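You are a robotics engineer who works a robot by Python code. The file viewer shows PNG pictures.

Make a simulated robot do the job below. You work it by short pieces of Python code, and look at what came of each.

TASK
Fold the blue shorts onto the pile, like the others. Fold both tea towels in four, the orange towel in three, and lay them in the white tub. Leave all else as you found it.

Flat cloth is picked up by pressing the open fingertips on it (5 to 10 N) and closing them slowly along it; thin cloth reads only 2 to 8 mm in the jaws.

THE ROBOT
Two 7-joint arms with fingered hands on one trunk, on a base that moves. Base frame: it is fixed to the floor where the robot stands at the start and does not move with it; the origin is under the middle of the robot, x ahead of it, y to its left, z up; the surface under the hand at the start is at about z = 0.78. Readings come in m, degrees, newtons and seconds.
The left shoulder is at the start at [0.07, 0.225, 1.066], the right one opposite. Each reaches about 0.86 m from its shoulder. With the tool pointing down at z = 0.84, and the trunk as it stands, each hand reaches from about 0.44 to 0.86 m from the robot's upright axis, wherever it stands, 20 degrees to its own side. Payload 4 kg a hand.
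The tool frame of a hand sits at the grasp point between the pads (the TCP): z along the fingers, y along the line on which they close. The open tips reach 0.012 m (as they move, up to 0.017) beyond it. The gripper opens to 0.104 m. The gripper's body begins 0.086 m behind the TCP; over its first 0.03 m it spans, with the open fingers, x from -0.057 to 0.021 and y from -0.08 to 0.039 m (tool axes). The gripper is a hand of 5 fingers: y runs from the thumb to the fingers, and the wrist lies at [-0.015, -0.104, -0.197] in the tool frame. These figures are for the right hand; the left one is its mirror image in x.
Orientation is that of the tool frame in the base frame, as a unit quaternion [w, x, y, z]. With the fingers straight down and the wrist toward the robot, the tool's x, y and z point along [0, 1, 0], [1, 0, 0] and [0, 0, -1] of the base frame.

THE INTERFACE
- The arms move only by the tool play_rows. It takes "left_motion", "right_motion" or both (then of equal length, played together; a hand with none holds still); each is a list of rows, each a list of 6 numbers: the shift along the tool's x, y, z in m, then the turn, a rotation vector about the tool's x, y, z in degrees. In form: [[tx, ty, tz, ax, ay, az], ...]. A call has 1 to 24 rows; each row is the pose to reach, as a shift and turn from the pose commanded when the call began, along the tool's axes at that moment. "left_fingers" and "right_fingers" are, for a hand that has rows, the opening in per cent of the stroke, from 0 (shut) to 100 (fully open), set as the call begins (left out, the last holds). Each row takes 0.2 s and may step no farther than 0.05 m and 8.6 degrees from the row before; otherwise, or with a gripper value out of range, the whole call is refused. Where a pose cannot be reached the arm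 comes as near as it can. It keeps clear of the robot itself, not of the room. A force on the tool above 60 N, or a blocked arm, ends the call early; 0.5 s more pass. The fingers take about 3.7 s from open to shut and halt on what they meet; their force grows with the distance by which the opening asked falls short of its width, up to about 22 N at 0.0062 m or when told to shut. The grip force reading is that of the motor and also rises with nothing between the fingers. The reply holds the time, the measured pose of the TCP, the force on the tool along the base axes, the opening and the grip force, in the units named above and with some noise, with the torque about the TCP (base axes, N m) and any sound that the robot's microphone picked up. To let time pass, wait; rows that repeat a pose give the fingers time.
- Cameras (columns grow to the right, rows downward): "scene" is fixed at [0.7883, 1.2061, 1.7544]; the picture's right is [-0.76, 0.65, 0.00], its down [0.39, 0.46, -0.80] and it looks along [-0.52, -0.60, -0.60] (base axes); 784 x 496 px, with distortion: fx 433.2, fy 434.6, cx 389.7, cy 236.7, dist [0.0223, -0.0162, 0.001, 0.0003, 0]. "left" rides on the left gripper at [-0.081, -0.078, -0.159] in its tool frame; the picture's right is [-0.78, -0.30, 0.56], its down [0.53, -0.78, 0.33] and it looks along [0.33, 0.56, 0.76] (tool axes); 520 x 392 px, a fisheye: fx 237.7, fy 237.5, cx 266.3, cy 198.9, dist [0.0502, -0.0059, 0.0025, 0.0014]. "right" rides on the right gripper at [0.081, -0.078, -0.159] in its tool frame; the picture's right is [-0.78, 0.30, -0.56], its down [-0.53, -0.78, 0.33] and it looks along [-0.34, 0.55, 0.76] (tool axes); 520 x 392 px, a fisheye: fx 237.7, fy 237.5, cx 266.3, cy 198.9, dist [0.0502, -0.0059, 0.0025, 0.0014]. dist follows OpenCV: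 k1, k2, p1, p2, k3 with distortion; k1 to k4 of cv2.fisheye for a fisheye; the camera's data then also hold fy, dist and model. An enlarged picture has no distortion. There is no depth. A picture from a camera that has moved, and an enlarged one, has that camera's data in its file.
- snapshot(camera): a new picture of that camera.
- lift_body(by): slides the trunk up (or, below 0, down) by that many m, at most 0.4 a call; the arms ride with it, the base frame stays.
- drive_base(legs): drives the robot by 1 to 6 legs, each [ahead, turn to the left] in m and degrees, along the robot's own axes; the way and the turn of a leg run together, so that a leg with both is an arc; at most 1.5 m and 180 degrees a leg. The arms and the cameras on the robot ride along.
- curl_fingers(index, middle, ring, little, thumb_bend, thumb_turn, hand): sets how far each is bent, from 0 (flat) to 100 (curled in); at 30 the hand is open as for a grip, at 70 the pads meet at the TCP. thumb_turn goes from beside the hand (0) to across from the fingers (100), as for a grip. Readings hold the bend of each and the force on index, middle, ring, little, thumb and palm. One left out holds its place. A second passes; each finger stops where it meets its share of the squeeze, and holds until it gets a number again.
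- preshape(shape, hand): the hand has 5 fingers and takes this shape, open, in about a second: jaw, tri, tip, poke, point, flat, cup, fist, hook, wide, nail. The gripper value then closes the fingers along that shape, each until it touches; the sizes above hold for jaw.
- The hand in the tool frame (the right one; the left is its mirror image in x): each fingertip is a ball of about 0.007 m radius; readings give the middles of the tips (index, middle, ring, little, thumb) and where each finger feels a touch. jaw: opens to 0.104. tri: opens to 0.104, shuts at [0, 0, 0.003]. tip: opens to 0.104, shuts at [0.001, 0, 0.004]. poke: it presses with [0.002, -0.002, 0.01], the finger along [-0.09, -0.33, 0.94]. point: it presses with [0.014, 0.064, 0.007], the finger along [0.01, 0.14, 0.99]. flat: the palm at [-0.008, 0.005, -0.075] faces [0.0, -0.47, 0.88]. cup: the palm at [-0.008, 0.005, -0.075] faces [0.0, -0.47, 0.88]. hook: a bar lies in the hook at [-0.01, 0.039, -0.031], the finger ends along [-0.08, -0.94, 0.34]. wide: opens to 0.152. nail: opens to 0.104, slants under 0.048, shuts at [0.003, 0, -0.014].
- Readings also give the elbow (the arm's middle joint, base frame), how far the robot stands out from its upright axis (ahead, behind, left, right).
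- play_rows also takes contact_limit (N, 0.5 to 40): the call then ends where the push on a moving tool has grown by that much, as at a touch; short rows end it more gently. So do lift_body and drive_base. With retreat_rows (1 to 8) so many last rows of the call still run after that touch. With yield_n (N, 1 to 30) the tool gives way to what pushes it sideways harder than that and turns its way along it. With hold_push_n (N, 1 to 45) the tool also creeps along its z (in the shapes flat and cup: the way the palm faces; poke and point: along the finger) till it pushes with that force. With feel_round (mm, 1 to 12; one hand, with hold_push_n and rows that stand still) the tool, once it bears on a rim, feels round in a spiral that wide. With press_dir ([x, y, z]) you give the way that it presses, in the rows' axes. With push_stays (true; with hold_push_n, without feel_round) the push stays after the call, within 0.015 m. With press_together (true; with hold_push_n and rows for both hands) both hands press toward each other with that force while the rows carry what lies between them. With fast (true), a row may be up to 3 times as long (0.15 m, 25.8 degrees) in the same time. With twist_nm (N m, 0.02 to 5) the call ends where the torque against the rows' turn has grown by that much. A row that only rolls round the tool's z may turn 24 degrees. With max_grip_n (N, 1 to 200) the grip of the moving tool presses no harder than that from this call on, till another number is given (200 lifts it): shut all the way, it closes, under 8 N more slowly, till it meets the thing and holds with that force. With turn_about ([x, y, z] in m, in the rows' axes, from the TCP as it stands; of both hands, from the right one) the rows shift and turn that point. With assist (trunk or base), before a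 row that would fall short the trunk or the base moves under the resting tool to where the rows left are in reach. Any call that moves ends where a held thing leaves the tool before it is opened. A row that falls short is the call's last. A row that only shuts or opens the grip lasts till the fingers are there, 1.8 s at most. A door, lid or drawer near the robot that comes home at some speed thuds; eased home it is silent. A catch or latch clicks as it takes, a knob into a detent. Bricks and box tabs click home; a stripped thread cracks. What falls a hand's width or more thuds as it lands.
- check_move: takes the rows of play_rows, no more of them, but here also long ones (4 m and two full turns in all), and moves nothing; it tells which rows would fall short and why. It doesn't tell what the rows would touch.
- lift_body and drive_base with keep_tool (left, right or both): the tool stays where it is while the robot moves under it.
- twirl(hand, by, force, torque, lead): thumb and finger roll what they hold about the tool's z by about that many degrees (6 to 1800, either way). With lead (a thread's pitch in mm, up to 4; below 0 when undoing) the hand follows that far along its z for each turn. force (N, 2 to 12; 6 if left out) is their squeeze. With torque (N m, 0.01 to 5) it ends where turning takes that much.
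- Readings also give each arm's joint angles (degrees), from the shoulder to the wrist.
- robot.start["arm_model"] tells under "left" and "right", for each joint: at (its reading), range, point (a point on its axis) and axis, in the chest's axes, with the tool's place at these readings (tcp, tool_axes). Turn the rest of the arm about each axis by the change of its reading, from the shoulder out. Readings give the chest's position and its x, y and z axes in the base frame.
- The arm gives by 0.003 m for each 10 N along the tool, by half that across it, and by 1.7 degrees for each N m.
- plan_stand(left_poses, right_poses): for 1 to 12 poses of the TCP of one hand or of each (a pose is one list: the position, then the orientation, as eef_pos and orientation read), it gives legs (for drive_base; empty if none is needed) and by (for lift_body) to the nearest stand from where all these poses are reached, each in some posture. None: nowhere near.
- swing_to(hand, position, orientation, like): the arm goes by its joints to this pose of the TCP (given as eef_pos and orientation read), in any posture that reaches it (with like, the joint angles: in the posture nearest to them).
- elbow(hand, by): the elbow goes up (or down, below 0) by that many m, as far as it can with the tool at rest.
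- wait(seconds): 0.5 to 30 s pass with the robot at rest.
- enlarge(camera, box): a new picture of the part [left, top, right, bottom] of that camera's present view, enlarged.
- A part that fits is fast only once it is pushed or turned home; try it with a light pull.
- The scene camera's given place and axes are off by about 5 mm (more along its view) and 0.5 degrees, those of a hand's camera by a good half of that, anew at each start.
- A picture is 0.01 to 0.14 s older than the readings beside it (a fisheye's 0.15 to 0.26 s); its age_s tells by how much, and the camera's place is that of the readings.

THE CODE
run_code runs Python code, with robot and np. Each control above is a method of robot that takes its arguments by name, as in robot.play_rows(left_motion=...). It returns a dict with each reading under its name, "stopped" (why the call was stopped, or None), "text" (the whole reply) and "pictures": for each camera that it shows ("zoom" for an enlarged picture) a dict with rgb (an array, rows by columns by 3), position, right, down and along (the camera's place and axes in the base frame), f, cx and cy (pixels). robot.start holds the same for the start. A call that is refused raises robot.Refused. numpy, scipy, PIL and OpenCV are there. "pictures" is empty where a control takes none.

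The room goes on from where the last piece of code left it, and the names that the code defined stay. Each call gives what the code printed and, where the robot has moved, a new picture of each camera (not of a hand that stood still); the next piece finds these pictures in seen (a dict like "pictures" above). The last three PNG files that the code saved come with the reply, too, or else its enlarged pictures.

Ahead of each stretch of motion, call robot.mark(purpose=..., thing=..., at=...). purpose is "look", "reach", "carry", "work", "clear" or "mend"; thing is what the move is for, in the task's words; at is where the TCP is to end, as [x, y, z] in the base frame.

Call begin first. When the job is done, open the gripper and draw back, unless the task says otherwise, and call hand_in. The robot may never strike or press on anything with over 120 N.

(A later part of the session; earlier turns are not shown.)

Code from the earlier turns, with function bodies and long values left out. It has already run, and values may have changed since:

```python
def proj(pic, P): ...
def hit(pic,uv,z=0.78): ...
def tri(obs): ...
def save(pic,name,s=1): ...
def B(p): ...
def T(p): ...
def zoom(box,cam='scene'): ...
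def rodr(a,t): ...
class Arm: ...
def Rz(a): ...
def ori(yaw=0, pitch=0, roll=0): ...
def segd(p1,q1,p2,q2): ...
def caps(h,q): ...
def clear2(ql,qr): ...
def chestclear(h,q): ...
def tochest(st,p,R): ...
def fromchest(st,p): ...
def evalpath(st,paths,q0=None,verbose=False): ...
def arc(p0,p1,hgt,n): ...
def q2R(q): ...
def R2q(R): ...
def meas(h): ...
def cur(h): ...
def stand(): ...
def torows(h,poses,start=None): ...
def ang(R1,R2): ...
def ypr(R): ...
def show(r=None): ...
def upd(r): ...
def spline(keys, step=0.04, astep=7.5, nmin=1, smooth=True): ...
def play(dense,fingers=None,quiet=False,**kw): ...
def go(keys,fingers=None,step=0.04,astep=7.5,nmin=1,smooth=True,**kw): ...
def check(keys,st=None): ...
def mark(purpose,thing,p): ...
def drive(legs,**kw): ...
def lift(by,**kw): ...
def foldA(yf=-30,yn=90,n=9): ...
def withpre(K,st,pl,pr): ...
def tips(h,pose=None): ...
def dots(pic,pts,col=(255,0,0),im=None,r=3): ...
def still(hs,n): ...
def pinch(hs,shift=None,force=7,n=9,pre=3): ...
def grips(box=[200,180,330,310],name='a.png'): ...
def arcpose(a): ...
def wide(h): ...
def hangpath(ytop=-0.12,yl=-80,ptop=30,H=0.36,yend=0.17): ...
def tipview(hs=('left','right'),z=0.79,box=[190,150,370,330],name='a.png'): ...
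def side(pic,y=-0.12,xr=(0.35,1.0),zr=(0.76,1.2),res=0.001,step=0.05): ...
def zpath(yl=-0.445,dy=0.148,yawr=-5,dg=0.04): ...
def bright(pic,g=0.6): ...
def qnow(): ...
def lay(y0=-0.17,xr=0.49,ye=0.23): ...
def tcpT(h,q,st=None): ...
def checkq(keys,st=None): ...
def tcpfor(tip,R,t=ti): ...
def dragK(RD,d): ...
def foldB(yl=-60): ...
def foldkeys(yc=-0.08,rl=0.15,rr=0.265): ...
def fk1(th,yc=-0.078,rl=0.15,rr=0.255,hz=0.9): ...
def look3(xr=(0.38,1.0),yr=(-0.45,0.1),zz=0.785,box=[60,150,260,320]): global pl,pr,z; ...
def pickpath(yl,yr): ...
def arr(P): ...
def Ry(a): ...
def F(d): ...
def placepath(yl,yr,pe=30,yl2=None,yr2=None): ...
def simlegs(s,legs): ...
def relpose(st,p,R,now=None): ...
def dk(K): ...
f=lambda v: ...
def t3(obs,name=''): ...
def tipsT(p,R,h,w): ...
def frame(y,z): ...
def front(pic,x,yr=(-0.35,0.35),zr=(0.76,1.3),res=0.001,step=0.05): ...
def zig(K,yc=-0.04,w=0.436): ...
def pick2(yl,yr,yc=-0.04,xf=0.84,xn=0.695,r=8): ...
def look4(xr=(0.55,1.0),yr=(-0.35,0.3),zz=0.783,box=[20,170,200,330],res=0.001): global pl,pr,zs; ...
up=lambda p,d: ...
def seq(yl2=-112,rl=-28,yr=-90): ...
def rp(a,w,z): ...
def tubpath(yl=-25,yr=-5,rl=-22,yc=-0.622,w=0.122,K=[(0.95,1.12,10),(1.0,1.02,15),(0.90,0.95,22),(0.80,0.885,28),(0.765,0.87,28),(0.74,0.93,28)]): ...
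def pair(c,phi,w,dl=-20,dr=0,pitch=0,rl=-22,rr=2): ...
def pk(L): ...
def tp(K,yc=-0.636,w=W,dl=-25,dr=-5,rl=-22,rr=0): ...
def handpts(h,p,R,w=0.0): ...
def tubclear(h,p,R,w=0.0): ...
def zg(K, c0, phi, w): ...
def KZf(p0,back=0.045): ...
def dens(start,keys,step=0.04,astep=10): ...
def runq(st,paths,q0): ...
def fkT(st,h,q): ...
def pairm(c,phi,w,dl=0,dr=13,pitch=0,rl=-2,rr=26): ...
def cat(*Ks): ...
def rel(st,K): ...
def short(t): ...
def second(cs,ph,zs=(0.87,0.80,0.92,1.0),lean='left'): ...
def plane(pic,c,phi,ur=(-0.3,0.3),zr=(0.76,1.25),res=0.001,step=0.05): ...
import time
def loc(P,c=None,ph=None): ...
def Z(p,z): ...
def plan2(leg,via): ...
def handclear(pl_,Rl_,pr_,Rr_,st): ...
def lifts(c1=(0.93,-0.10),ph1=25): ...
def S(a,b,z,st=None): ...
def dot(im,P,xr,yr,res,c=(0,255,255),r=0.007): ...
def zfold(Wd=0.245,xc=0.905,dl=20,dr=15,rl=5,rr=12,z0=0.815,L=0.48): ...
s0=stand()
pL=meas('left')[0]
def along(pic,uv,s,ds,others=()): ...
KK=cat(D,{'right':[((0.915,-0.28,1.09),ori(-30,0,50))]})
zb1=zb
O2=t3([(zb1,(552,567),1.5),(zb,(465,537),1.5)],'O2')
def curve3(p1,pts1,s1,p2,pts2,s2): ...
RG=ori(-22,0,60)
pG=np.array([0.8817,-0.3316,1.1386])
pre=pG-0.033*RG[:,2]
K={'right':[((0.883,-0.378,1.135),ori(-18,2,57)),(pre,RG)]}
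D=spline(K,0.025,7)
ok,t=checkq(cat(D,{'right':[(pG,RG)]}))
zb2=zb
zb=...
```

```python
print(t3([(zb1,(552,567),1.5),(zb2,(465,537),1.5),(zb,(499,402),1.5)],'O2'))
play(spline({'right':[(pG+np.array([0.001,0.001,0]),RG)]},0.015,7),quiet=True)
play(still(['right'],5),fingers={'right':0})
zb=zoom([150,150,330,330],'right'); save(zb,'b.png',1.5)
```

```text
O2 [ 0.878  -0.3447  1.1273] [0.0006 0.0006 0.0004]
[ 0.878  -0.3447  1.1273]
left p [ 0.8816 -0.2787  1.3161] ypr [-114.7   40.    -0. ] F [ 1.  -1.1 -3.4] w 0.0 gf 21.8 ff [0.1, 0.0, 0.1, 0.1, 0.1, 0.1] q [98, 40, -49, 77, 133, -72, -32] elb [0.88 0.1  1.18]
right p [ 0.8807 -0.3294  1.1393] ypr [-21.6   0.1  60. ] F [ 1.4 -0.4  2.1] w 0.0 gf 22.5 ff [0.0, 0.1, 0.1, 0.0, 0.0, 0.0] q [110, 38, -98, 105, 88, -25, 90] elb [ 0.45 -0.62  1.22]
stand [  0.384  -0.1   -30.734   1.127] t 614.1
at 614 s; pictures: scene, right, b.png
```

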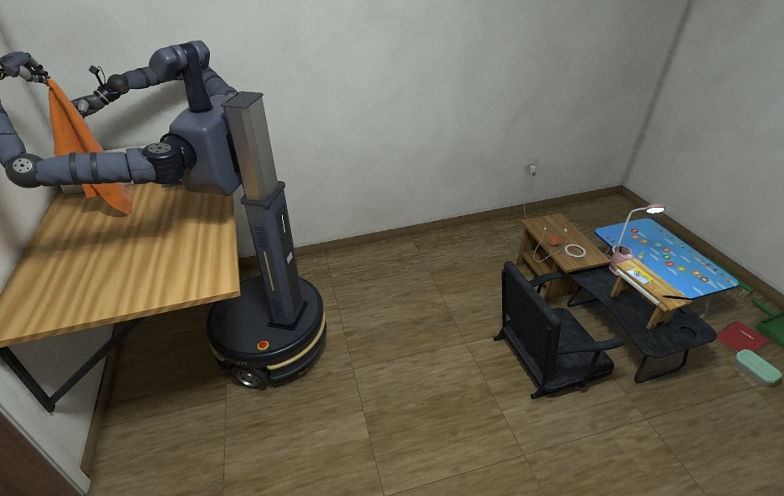

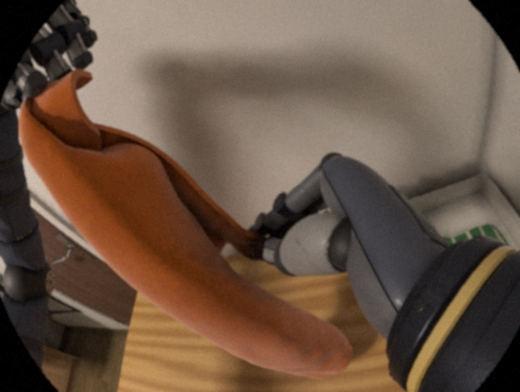

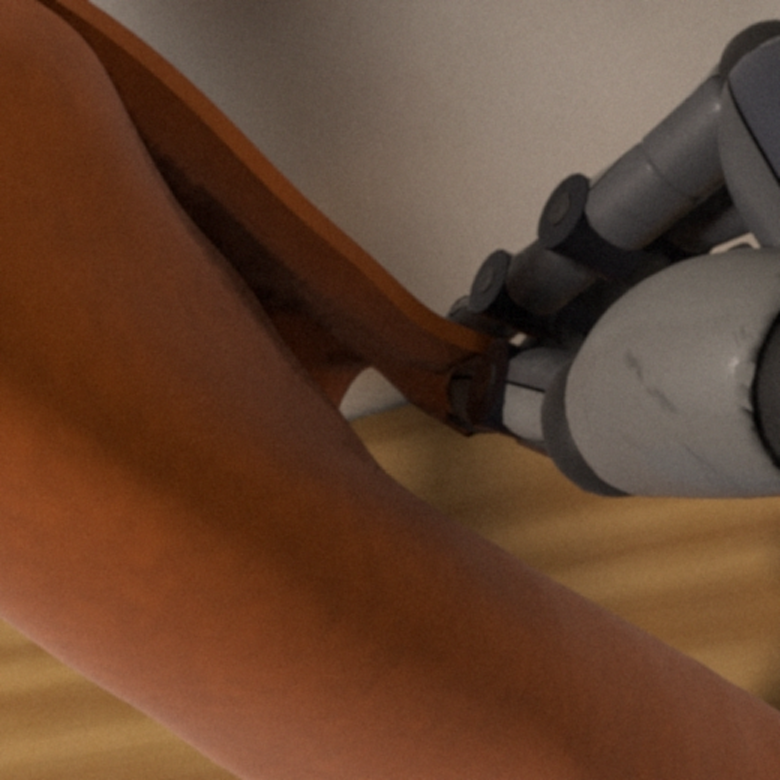

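```python
QN=qnow(); s0=stand(); hh=s0[2]
lv=Rz(hh)@np.array([0,1,0]); upv=np.array([0,0,1.0])
def prs(m,el,d,yl,pl_,rl,yr,pr_,rr):
    v=(lv*np.cos(np.radians(el))+upv*np.sin(np.radians(el)))*d/2
    return (np.array(m)+v,ori(yl,pl_,rl)),(np.array(m)-v,ori(yr,pr_,rr))
K=pk([prs((0.882,-0.32,1.235),40,0.178,-90,32,-10,-25,8,45),prs((0.883,-0.335,1.245),0,0.175,-65,22,-25,-28,16,25),prs((0.885,-0.35,1.25),-42,0.175,-45,10,-45,-30,22,5)])
D=spline(K,0.025,6); n=len(D['left'])
print(n,F(evalpath(s0,D)),[round(float(np.linalg.norm(a[0]-b[0])),3) for a,b in zip(D['left'],D['right'])])
ok,t=checkq(D); print(ok,t)
if ok:
    mark('work','orange towel',K['right'][-1][0])
    play(D)
    zo=zoom([30,60,150,220]); save(zo,'c.png',1.3)
```

```text
13 {'err': 0.0001, 'arms': 0.119, 'chest': 0.083, 'margin': 24.0, 'elb_y': -0.64, 'elb_z': 1.1} [0.183, 0.181, 0.18, 0.178, 0.174, 0.173, 0.174, 0.175, 0.175, 0.174, 0.173, 0.173, 0.175]
True 
left p [ 0.9201 -0.2925  1.1875] ypr [-45.1   9.9 -45.2] F [-1.6  0.1 -1.4] w 0.0 gf 22.4 ff [0.0, 0.0, 0.0, 0.1, 0.1, 0.0] q [99, 54, -72, 100, 106, -51, 45] elb [0.87 0.17 1.17]
right p [ 0.8497 -0.4047  1.3092] ypr [-29.9  22.3   5. ] F [ 0.2 -1.  -0.5] w 0.0 gf 21.7 ff [0.1, 0.0, 0.0, 0.0, 0.0, 0.1] q [145, 22, -102, 90, 87, -71, 71] elb [ 0.43 -0.52  1.38]
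stand [  0.384  -0.1   -30.734   1.127] t 618.7
at 619 s; pictures: scene, right, left, c.png
```

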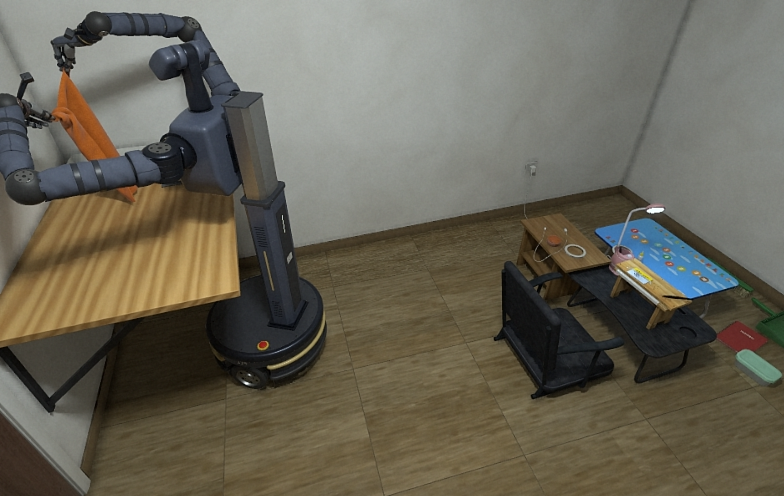

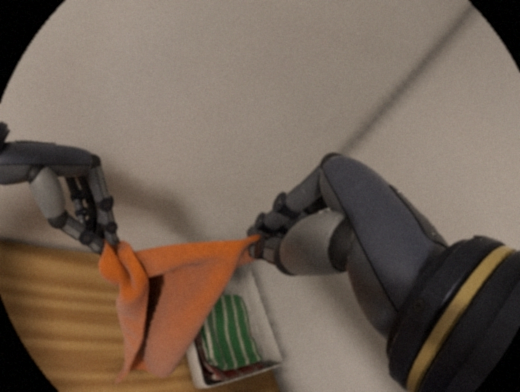

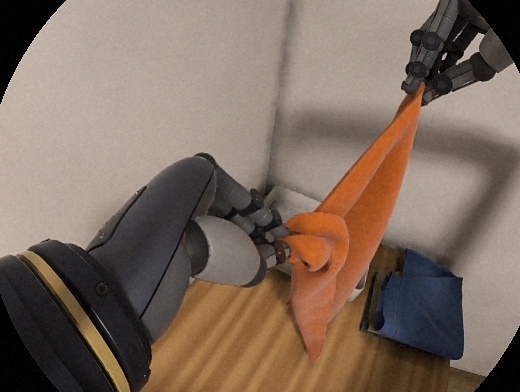

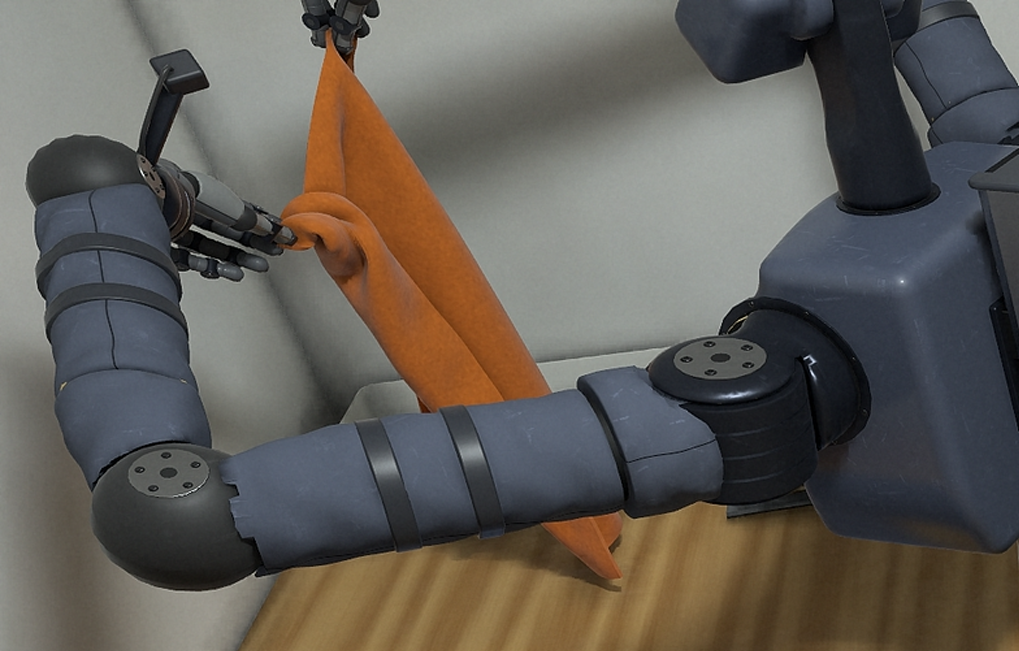

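```python
mark('clear','orange towel',(0.925,-0.265,1.12))
play(still(['left'],3),fingers={'left':26},quiet=True)
K={'left':[((0.928,-0.275,1.175),ori(-42,8,-48)),((0.922,-0.262,1.12),ori(-35,5,-55))]}
D=spline(K,0.02,6); ok,t=checkq(D); print(ok,t)
if ok:
    play(D); time.sleep(2)
    zo=zoom([30,60,150,220]); save(zo,'c.png',1.3)
    zl=zoom([230,60,500,330],'left'); zr=zoom([80,200,300,392],'right'); save(np.hstack([zl['rgb'],zr['rgb']]),'a.png',1.5)
```

```text
True 
left p [ 0.9227 -0.2605  1.1167] ypr [-34.9   4.9 -55.2] F [-0.8  1.2 -4.1] w 0.0265 gf 0.1 ff [0.0, 0.0, 0.1, 0.1, 0.0, 0.0] q [89, 66, -74, 111, 101, -38, 57] elb [0.84 0.23 1.13]
right p [ 0.8495 -0.4051  1.3093] ypr [-29.9  22.4   5.2] F [-0.2 -1.7  0.6] w 0.0 gf 22.1 ff [0.0, 0.0, 0.0, 0.1, 0.1, 0.1] q [145, 22, -102, 90, 87, -71, 71] elb [ 0.43 -0.52  1.38]
stand [  0.384  -0.1   -30.734   1.127] t 622.7
at 625 s; pictures: scene, left, c.png, a.png
```

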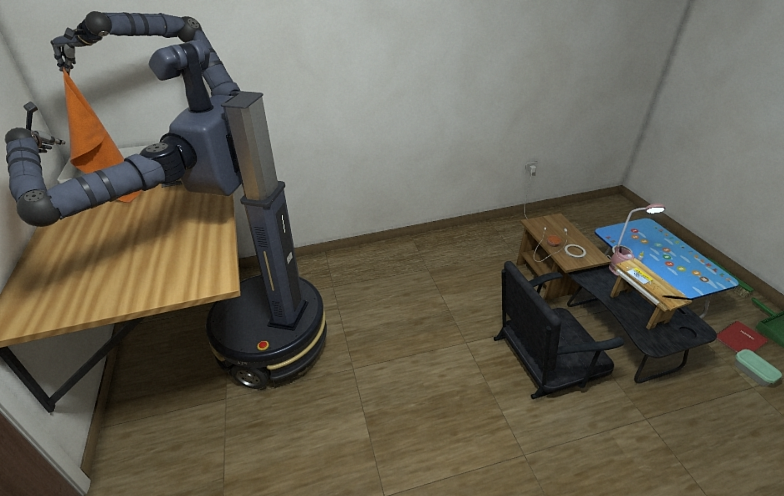

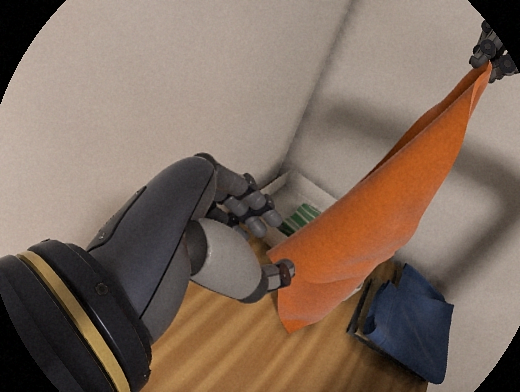

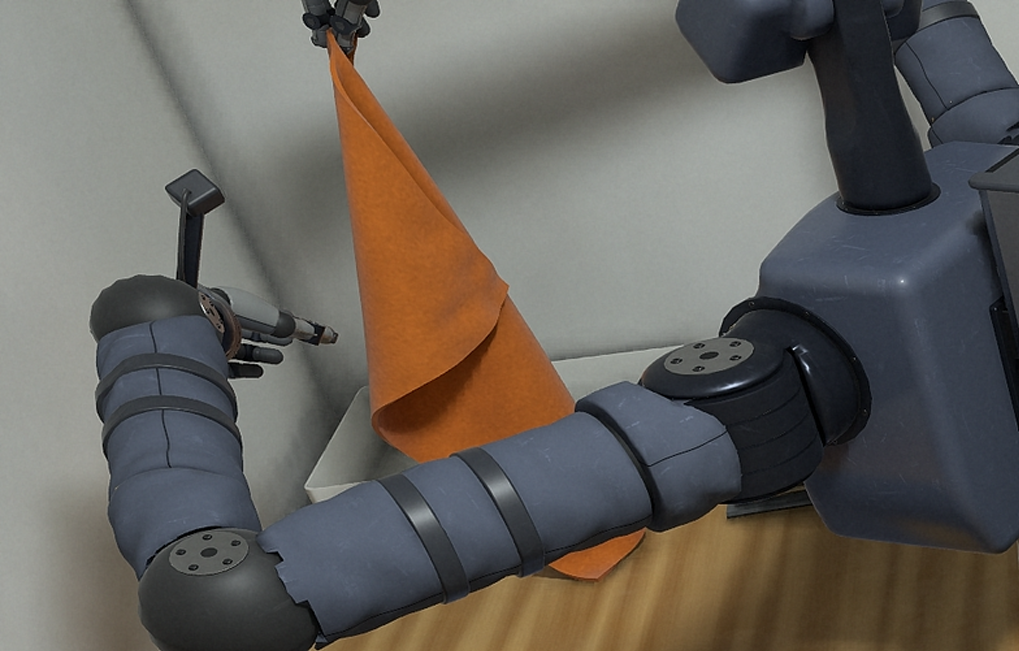

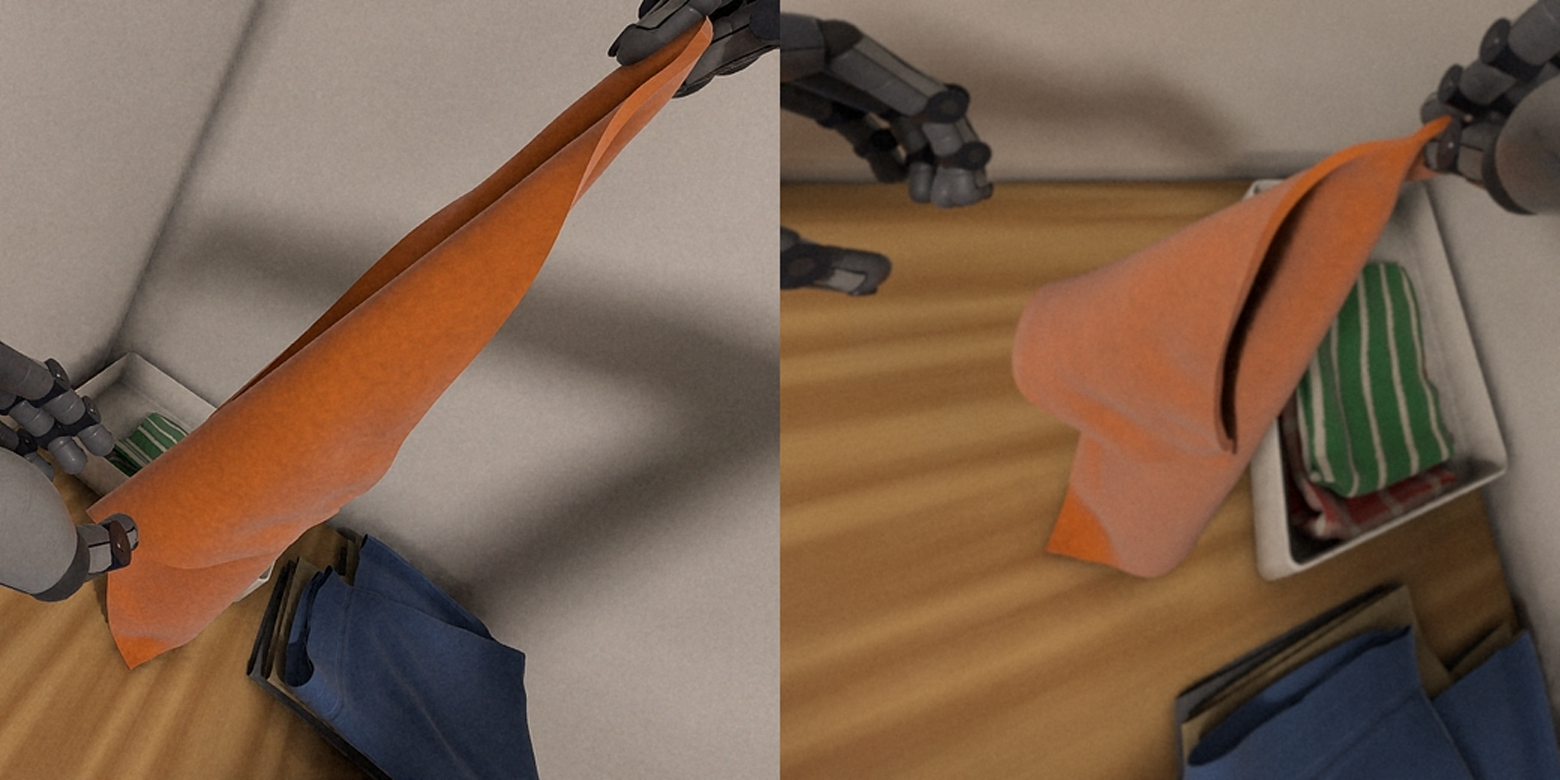

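```python
time.sleep(2)
zo=zoom([55,95,125,175]); zr=zoom([100,230,260,390],'right'); zl=zoom([270,170,430,330],'left')
save(zo,'c.png',1.3); save(np.hstack([zl['rgb'],zr['rgb']]),'a.png',1.5)
```

```text
at 626 s; pictures: c.png, a.png
```

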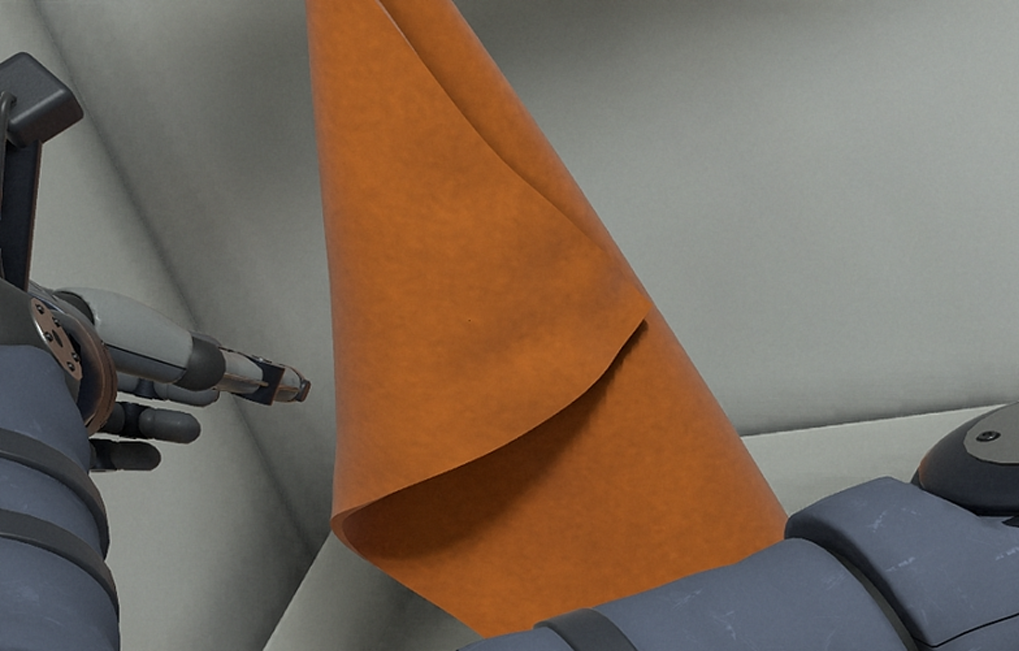

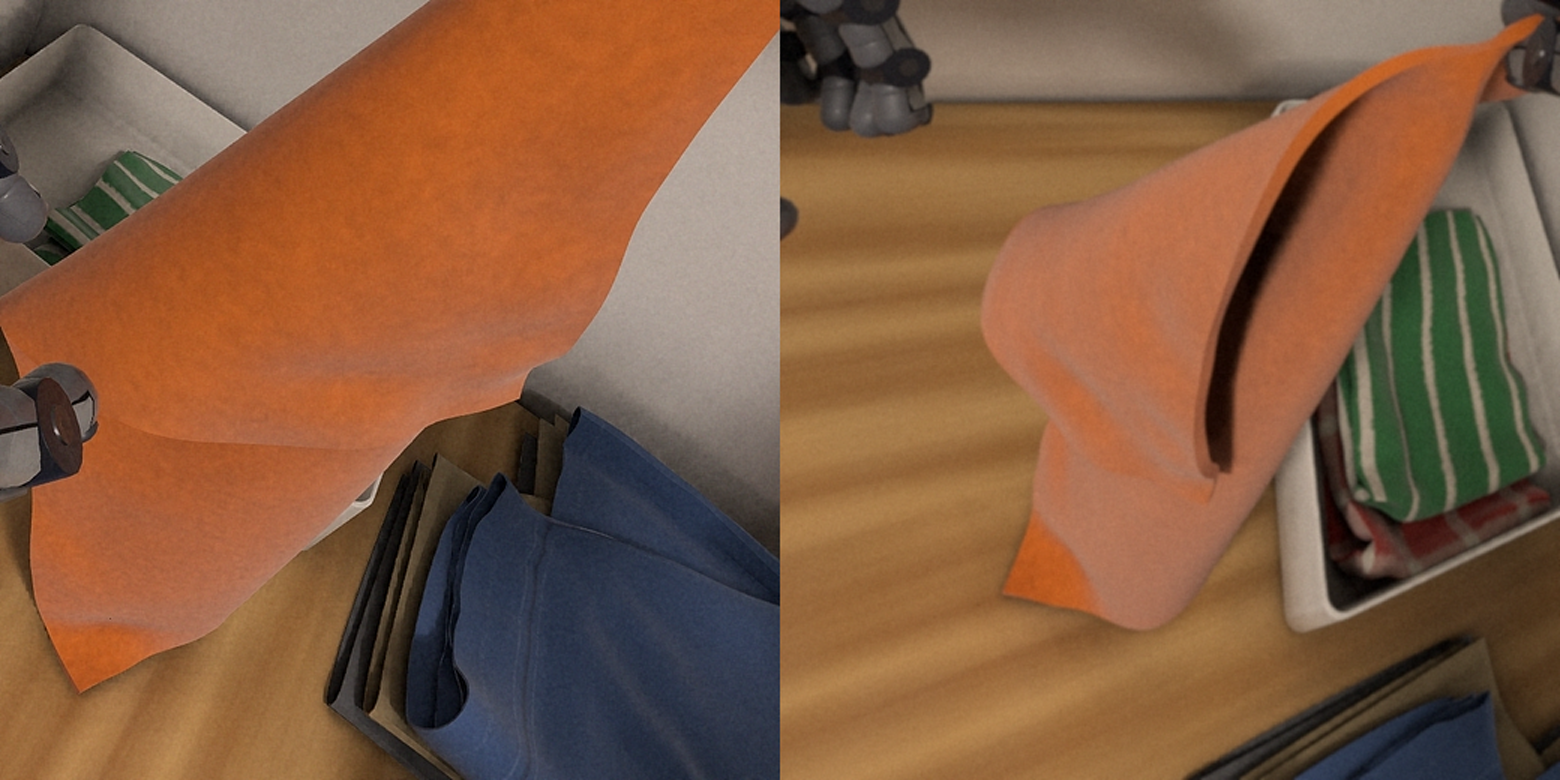

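```python
O1=t3([(zo,(649,314),1.3),(zl,(520,400),1.5),(zr,(1212-780,497),1.5)],'O1')
print(np.linalg.norm(O1-meas('right')[0]))
print('H2'); curve3(zl,[(520,400),(420,430),(380,448),(280,445),(170,436),(100,420),(20,370),(0,320)],1.5,zo,[(620,352),(590,388),(520,437),(440,474),(380,498)],1.3)
print('H1'); curve3(zl,[(520,400),(527,372),(570,350),(610,290),(640,220),(700,130),(780,35)],1.5,zo,[(620,272),(570,218),(500,157),(440,85)],1.3)
```

```text
O1 [ 0.7939 -0.3866  1.0758] [0.0033 0.0039 0.0034]
0.24070094913150616
H2
(620, 352) [ 0.807 -0.372  1.062] [0.0003 0.0003]
(590, 388) [ 0.82  -0.356  1.053] [0.0002 0.0002]
(520, 437) [ 0.849 -0.338  1.042] [0.0003 0.0003]
(440, 474) [ 0.879 -0.319  1.037] [0. 0.]
(380, 498) [ 0.904 -0.315  1.031] [0.0002 0.0002]
H1
(620, 272) [ 0.797 -0.385  1.094] [0.0001 0.0001]
(570, 218) [ 0.804 -0.372  1.126] [0.0001 0.0001]
(500, 157) [ 0.818 -0.363  1.159] [0. 0.]
(440, 85) [ 0.827 -0.359  1.194] [0.0001 0.0001]
at 626 s; pictures: none, as the robot has not moved
```

```python
QN=qnow(); s0=stand()
for tgt in [((0.87,-0.39,1.305),ori(-30,0,-35)),((0.87,-0.39,1.305),ori(-30,5,-25)),((0.87,-0.39,1.305),ori(-15,0,-35)),((0.88,-0.42,1.305),ori(-15,5,-35))]:
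    D=spline({'right':[tgt]},0.025,6); print(len(D['right']),F(evalpath(s0,D)),checkq(D),runq(s0,D,QN)['right'].round(0))
# reach of the two end states
for nm,KR,KLf in [('ccw',[((0.86,-0.38,1.31),ori(20,15,-10)),((0.84,-0.34,1.31),ori(85,15,-20))],[((0.94,-0.25,1.11),ori(-70,0,-50)),((0.86,-0.39,1.085),ori(-115,0,-50))]),
                  ('cw',[((0.88,-0.39,1.31),ori(-60,15,-15)),((0.88,-0.40,1.31),ori(-100,15,-25))],[((0.90,-0.26,1.11),ori(-10,0,-50)),((0.87,-0.33,1.085),ori(10,0,-50))])]:
    D=spline({'right':KR,'left':KLf},0.04,8); print(nm,len(D['left']),F(evalpath(s0,D)),checkq(D))
```

```text
8 {'err': 0.0002, 'arms': 9.0, 'chest': -0.002, 'margin': 4.0, 'elb_y': -0.52, 'elb_z': 1.34} (True, '') [ 131.  -12.  -87.   40.   69. -111.   26.]
6 {'err': 0.0002, 'arms': 9.0, 'chest': 0.015, 'margin': 9.0, 'elb_y': -0.51, 'elb_z': 1.35} (True, '') [ 132.   -4.  -87.   52.   75. -106.   39.]
8 {'err': 0.0002, 'arms': 9.0, 'chest': 0.018, 'margin': 11.0, 'elb_y': -0.52, 'elb_z': 1.34} (True, '') [ 131.   -3.  -86.   56.   74. -104.   23.]
8 {'err': 0.0001, 'arms': 9.0, 'chest': 0.031, 'margin': 14.0, 'elb_y': -0.52, 'elb_z': 1.34} (True, '') [ 129.    1.  -85.   60.   69. -101.   25.]
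ccw 14 {'err': 0.008, 'arms': 0.073, 'chest': 0.045, 'margin': 1.0, 'elb_y': -0.56, 'elb_z': 1.07} (False, 'left hand would fall short: row 14 (row 14: joint 6 at its end (1 is at the shoulder); short by 0.015 m and 3.0 degrees; no clear posture ')
cw 11 {'err': 0.0165, 'arms': 0.101, 'chest': -0.024, 'margin': 1.0, 'elb_y': -0.5, 'elb_z': 1.11} (False, "right hand would fall short: row 6, 7, 8, 9, 10, 11 (row 6: the arm would meet the robot's body; short by 0.0 m and 6.0 degrees; no clear p")
at 626 s; pictures: scene
```

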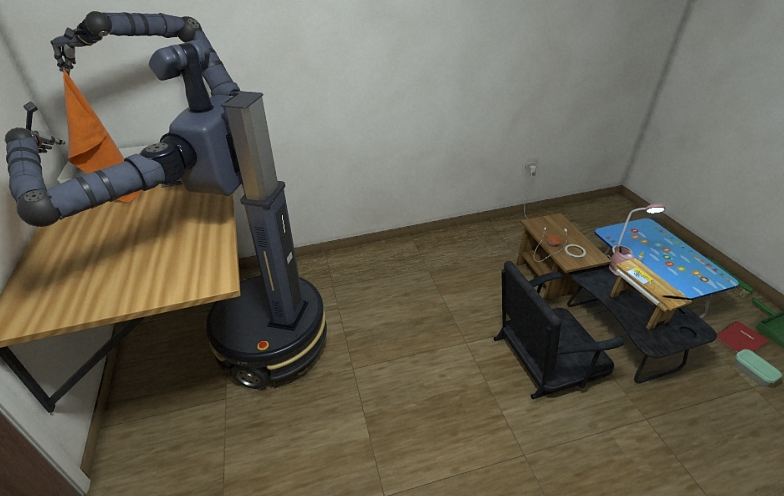

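```python
tgt=((0.87,-0.395,1.315),ori(-22,0,-38))
D=spline({'right':[tgt]},0.025,6); ok,t=checkq(D); print(ok,t)
if ok:
    mark('work','orange towel',tgt[0])
    play(D); time.sleep(2)
    zo=zoom([30,60,150,220]); save(zo,'c.png',1.3)
    zl=zoom([230,60,500,330],'left'); zr=zoom([60,120,320,380],'right'); save(np.hstack([zl['rgb'],zr['rgb']]),'a.png',1.5)
```

```text
True 
left p [ 0.9219 -0.2613  1.1165] ypr [-35.    4.8 -55.1] F [ 0.2 -0.1 -2.9] w 0.0265 gf 0.2 ff [0.1, 0.0, 0.0, 0.0, 0.0, 0.1] q [90, 66, -75, 111, 101, -38, 57] elb [0.84 0.23 1.13]
right p [ 0.8672 -0.3946  1.3156] ypr [-21.9  -0.  -37.9] F [-0.9 -2.6 -1.4] w 0.0 gf 22.3 ff [0.1, 0.0, 0.0, 0.0, 0.0, 0.0] q [139, -9, -103, 47, 87, -101, 23] elb [ 0.55 -0.38  1.37]
stand [  0.384  -0.101 -30.734   1.127] t 628.3
at 631 s; pictures: scene, right, c.png, a.png
```

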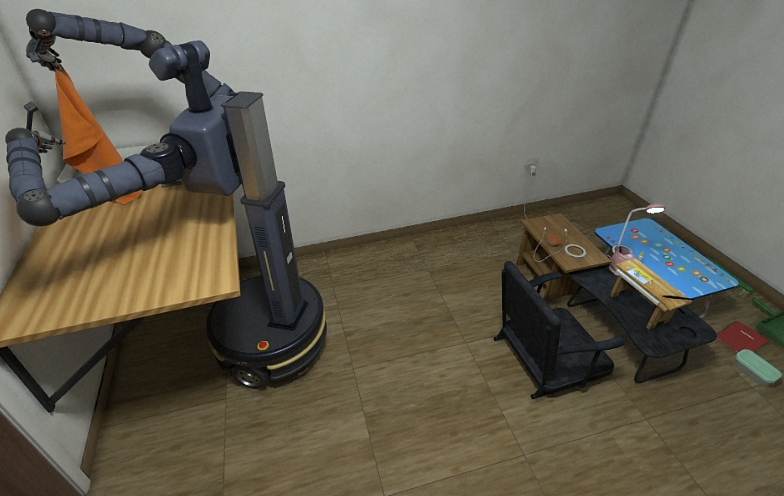

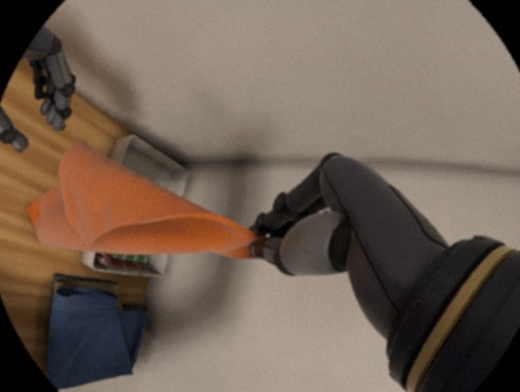

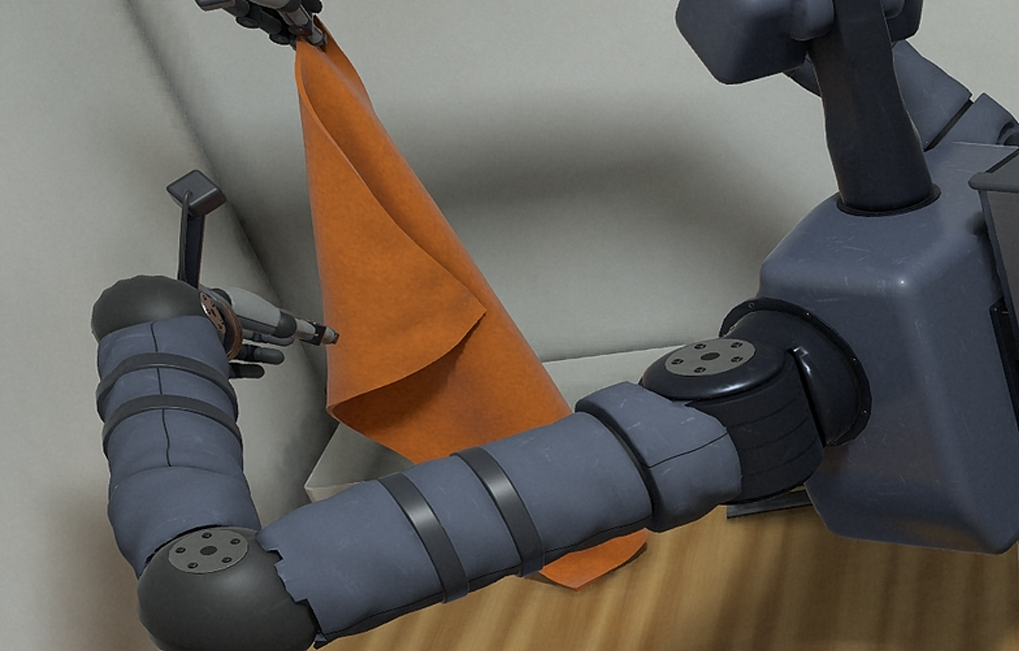

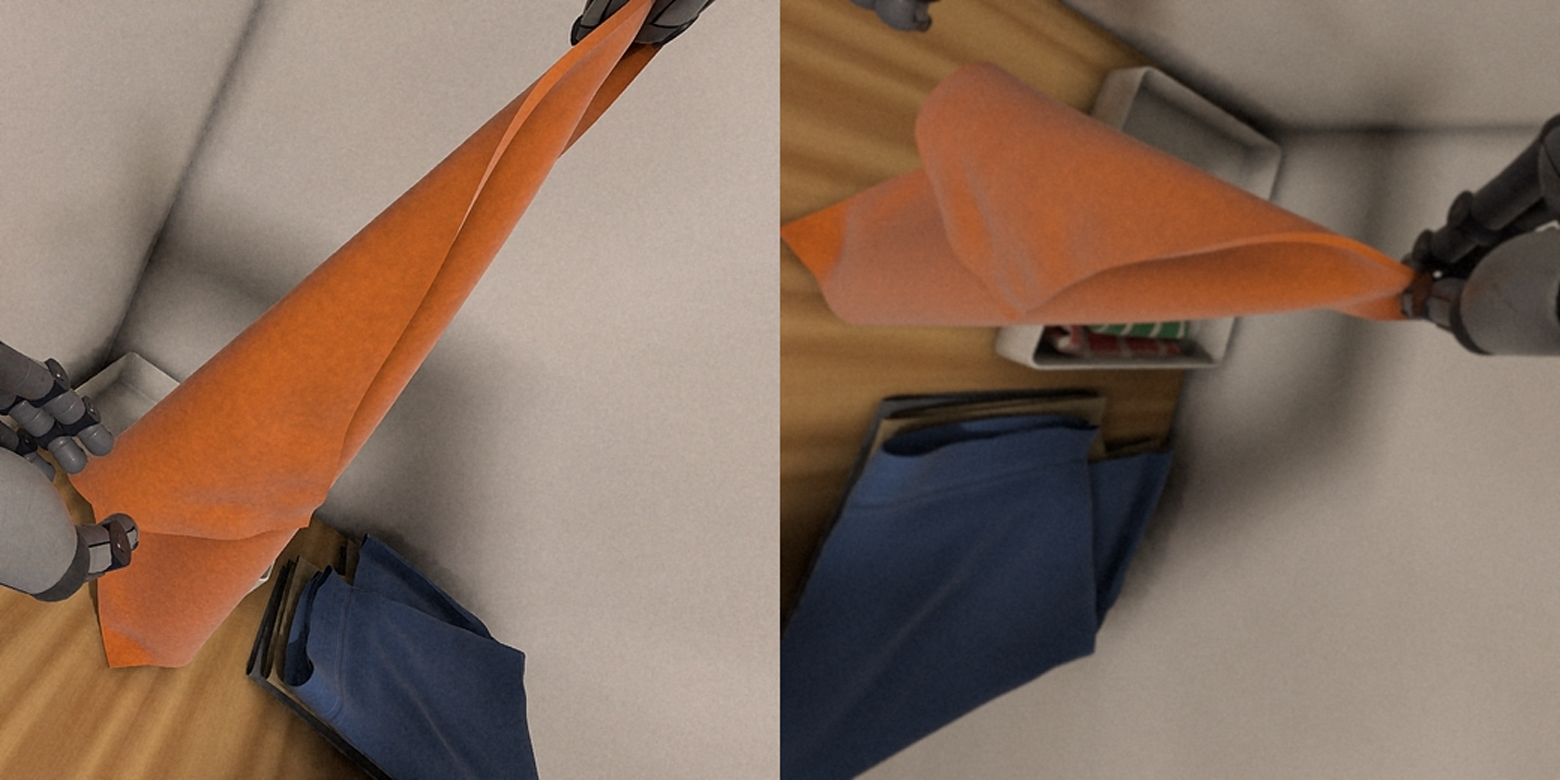

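```python
QN=qnow(); s0=stand(); hh=s0[2]
def rpath(ye,pe,rol=-38,pit=0):
    p0=cur('right')[0]; pe=np.array(pe); out=[]
    for t_ in (0.25,0.5,0.75,1.0):
        p=p0+(pe-p0)*t_; p[2]=max(p[2],min(1.345,p0[2]+0.12*t_)) if t_<1 else p[2]
        out.append((p,ori(-22+(ye+22)*t_,pit*t_,-38+(rol+38)*t_)))
    return out
for ye in (110,125,140):
  for pe in (S(0.50,0.0,1.335),S(0.46,0.04,1.335)):
    for rol,pit in ((-38,0),(-30,-10)):
        D=spline({'right':rpath(ye,pe,rol,pit)},0.04,8.0); n=len(D['right'])
        e=F(evalpath(s0,D)); print(ye,pe.round(2),rol,pit,n,e['err'],e['margin'],e['elb_y'],runq(s0,D,QN)['right'].round(0),short(checkq(D)[1]))
```

```text
110 [ 0.81 -0.36  1.34] -38 0 17 0.0002 12.0 -0.55 [ 110.   12.  -43.   57.  118. -103.  -82.] 
110 [ 0.81 -0.36  1.34] -30 -10 17 0.0002 4.0 -0.52 [ 118.    7.  -50.   48.  116. -111.  -85.] 
110 [ 0.8  -0.3   1.34] -38 0 17 0.0002 14.0 -0.54 [110.  10. -43.  66. 119. -97. -74.] 
110 [ 0.8  -0.3   1.34] -30 -10 17 0.0002 9.0 -0.51 [ 118.    6.  -50.   57.  118. -106.  -77.] 
125 [ 0.81 -0.36  1.34] -38 0 19 0.0002 1.0 -0.55 [ 113.    6.  -43.   41.  123. -114.  -98.] 
125 [ 0.81 -0.36  1.34] -30 -10 19 0.0002 1.0 -0.52 [ 126.    5.  -72.   35.  138. -114. -107.] 
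125 [ 0.8  -0.3   1.34] -38 0 19 0.0002 7.0 -0.54 [ 110.    5.  -40.   53.  123. -108.  -88.] 
125 [ 0.8  -0.3   1.34] -30 -10 19 0.0002 1.0 -0.51 [ 118.    2.  -48.   47.  121. -114.  -91.] 
140 [ 0.81 -0.36  1.34] -38 0 21 0.0522 1.0 -0.55 [ 125.    9.  -87.   35.  163. -114. -121.] right: row 21 (row 21: joint 5, 6 at its end (1 is at the shoulder); short 
140 [ 0.81 -0.36  1.34] -30 -10 21 0.0235 1.0 -0.52 [ 133.    7.  -99.   37.  163. -114. -127.] right: row 20, 21 (row 20: joint 5, 6 at its end (1 is at the shoulder); sh
140 [ 0.8  -0.3   1.34] -38 0 21 0.0002 1.0 -0.54 [ 121.    3.  -67.   37.  150. -114. -111.] 
140 [ 0.8  -0.3   1.34] -30 -10 21 0.0081 1.0 -0.52 [ 133.    2.  -94.   36.  163. -114. -121.]
at 634 s; pictures: scene
```

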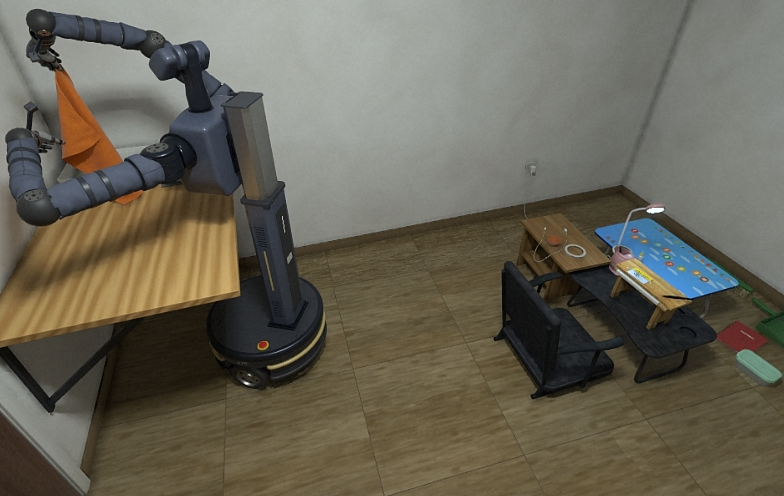

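```python
KR=rpath(125,(0.80,-0.30,1.332),-38,6)
KLf=[((0.93,-0.19,1.13),ori(-45,3,-50)),((0.925,-0.17,1.14),ori(-58,2,-47)),((0.92,-0.22,1.14),ori(-72,0,-45)),((0.92,-0.30,1.14),ori(-85,0,-45))]
D=spline({'right':KR,'left':KLf},0.03,7); n=len(D['right']); print(n,F(evalpath(s0,D)))
KK=cat({h:D[h][1::2]+[D[h][-1]] for h in D},{'right':[KR[-1]],'left':[((0.815,-0.36,1.11),ori(-95,0,-50))]})
print(checkq(KK)); ok,t=checkq(D); print(ok,t)
wx=max((p+R@np.array([0.015,-0.104,-0.197]))[0] for p,R in D['left']); print('wrist x',wx)
if ok and wx<1.06:
    mark('reach','orange towel',(0.82,-0.36,1.11))
    play(D); time.sleep(2)
    zo=zoom([30,60,150,220]); save(zo,'c.png',1.3)
```

```text
22 {'err': 0.0002, 'arms': 0.112, 'chest': 0.008, 'margin': 8.0, 'elb_y': -0.55, 'elb_z': 1.08}
(True, '')
True 
wrist x 1.0602720003516284
at 634 s; pictures: scene
```

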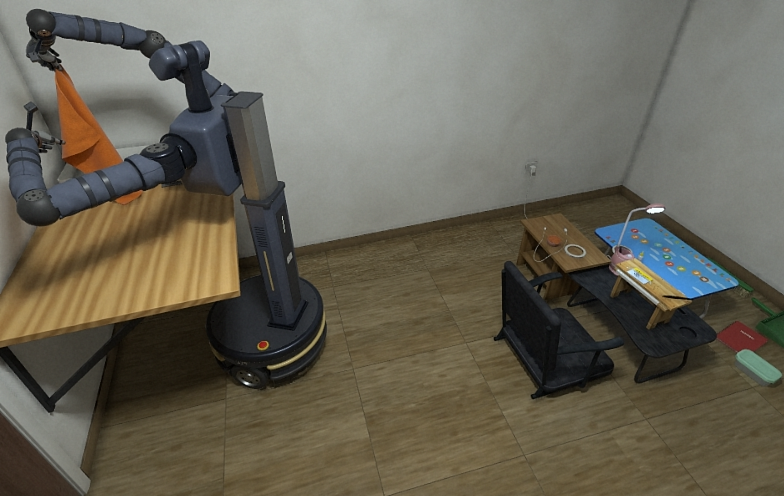

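```python
KLf=[((0.93,-0.19,1.13),ori(-45,3,-50)),((0.92,-0.17,1.14),ori(-58,2,-46)),((0.91,-0.22,1.14),ori(-72,0,-43)),((0.905,-0.305,1.14),ori(-84,0,-42))]
D=spline({'right':KR,'left':KLf},0.03,7); n=len(D['right']); print(n,F(evalpath(s0,D)))
ok,t=checkq(D); print(ok,t)
wx=max((p+R@np.array([0.015,-0.104,-0.197]))[0] for p,R in D['left']); print('wrist x',wx)
if ok and wx<1.045:
    mark('reach','orange towel',(0.82,-0.36,1.11))
    play(D); time.sleep(2)
    zo=zoom([30,60,150,220]); save(zo,'c.png',1.3)
```

```text
22 {'err': 0.0002, 'arms': 0.109, 'chest': 0.008, 'margin': 8.0, 'elb_y': -0.55, 'elb_z': 1.08}
True 
wrist x 1.0363117594859996
left p [ 0.9059 -0.3039  1.1363] ypr [-84.  -0. -42.] F [ 1.  -0.7 -2.7] w 0.0265 gf 0.1 ff [0.1, 0.0, 0.0, 0.1, 0.0, 0.0] q [94, 34, -69, 67, 130, -84, 1] elb [0.89 0.06 1.16]
right p [ 0.7975 -0.2993  1.3327] ypr [125.5   6.  -38.5] F [ 0.4 -0.4  1.2] w 0.0 gf 22.0 ff [0.1, 0.0, 0.0, 0.0, 0.0, 0.1] q [112, 10, -52, 54, 138, -101, -90] elb [ 0.57 -0.52  1.26]
stand [  0.384  -0.1   -30.734   1.128] t 639.2
at 641 s; pictures: scene, right, left, c.png
```

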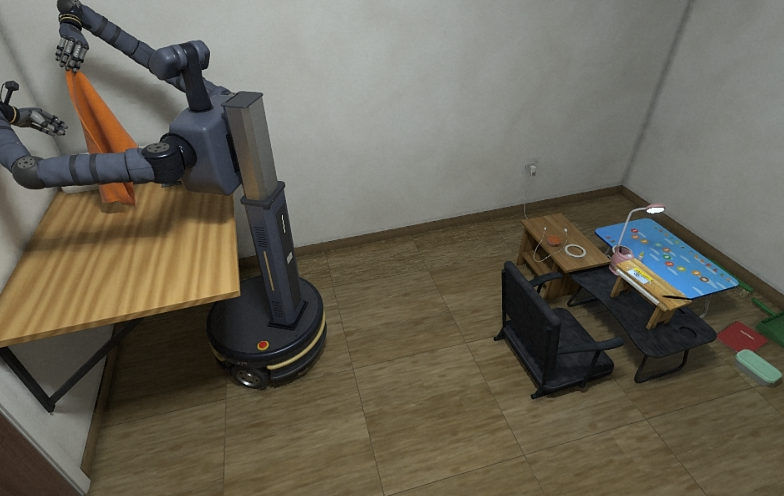

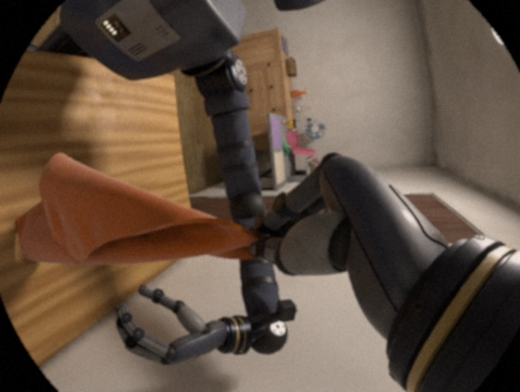

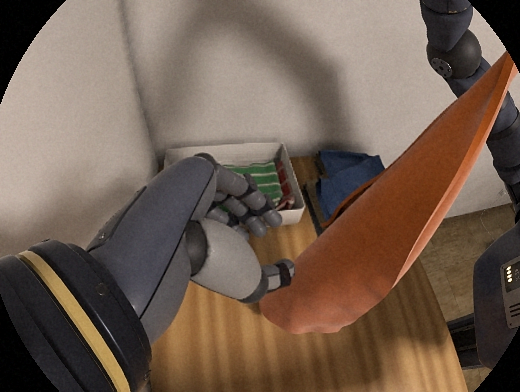

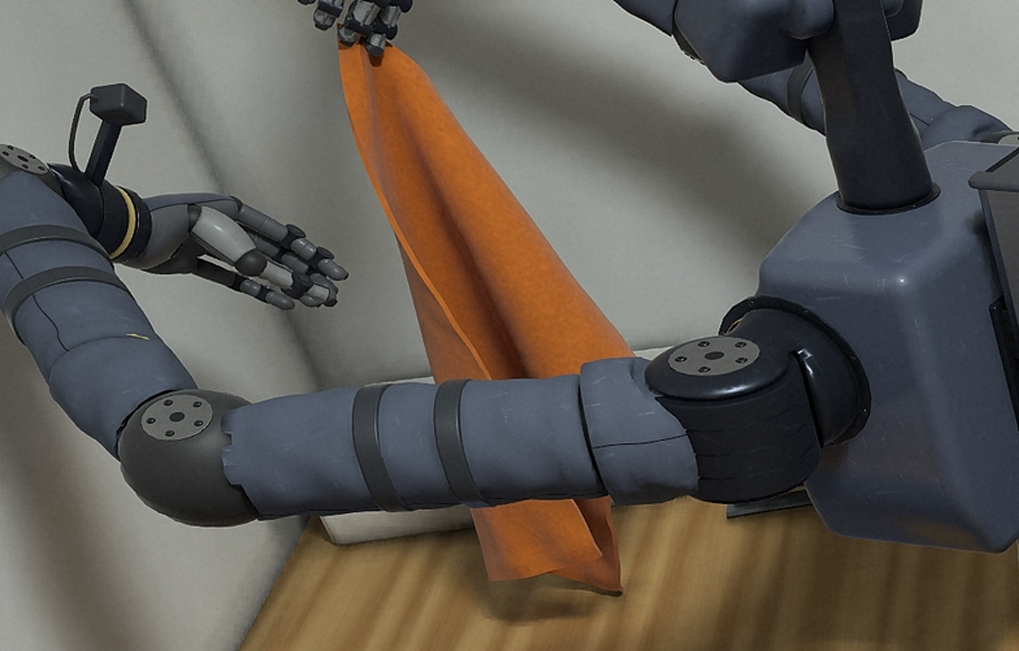

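```python
time.sleep(2)
zl=zoom([280,140,420,280],'left'); zr=zoom([20,140,180,310],'right')
save(np.hstack([zl['rgb'],zr['rgb']]),'a.png',1.5)
print(T(zl['position']).round(3),T(zr['position']).round(3))
```

```text
[ 0.943 -0.221  1.308] [ 0.715 -0.463  1.399]
at 644 s; pictures: a.png
```

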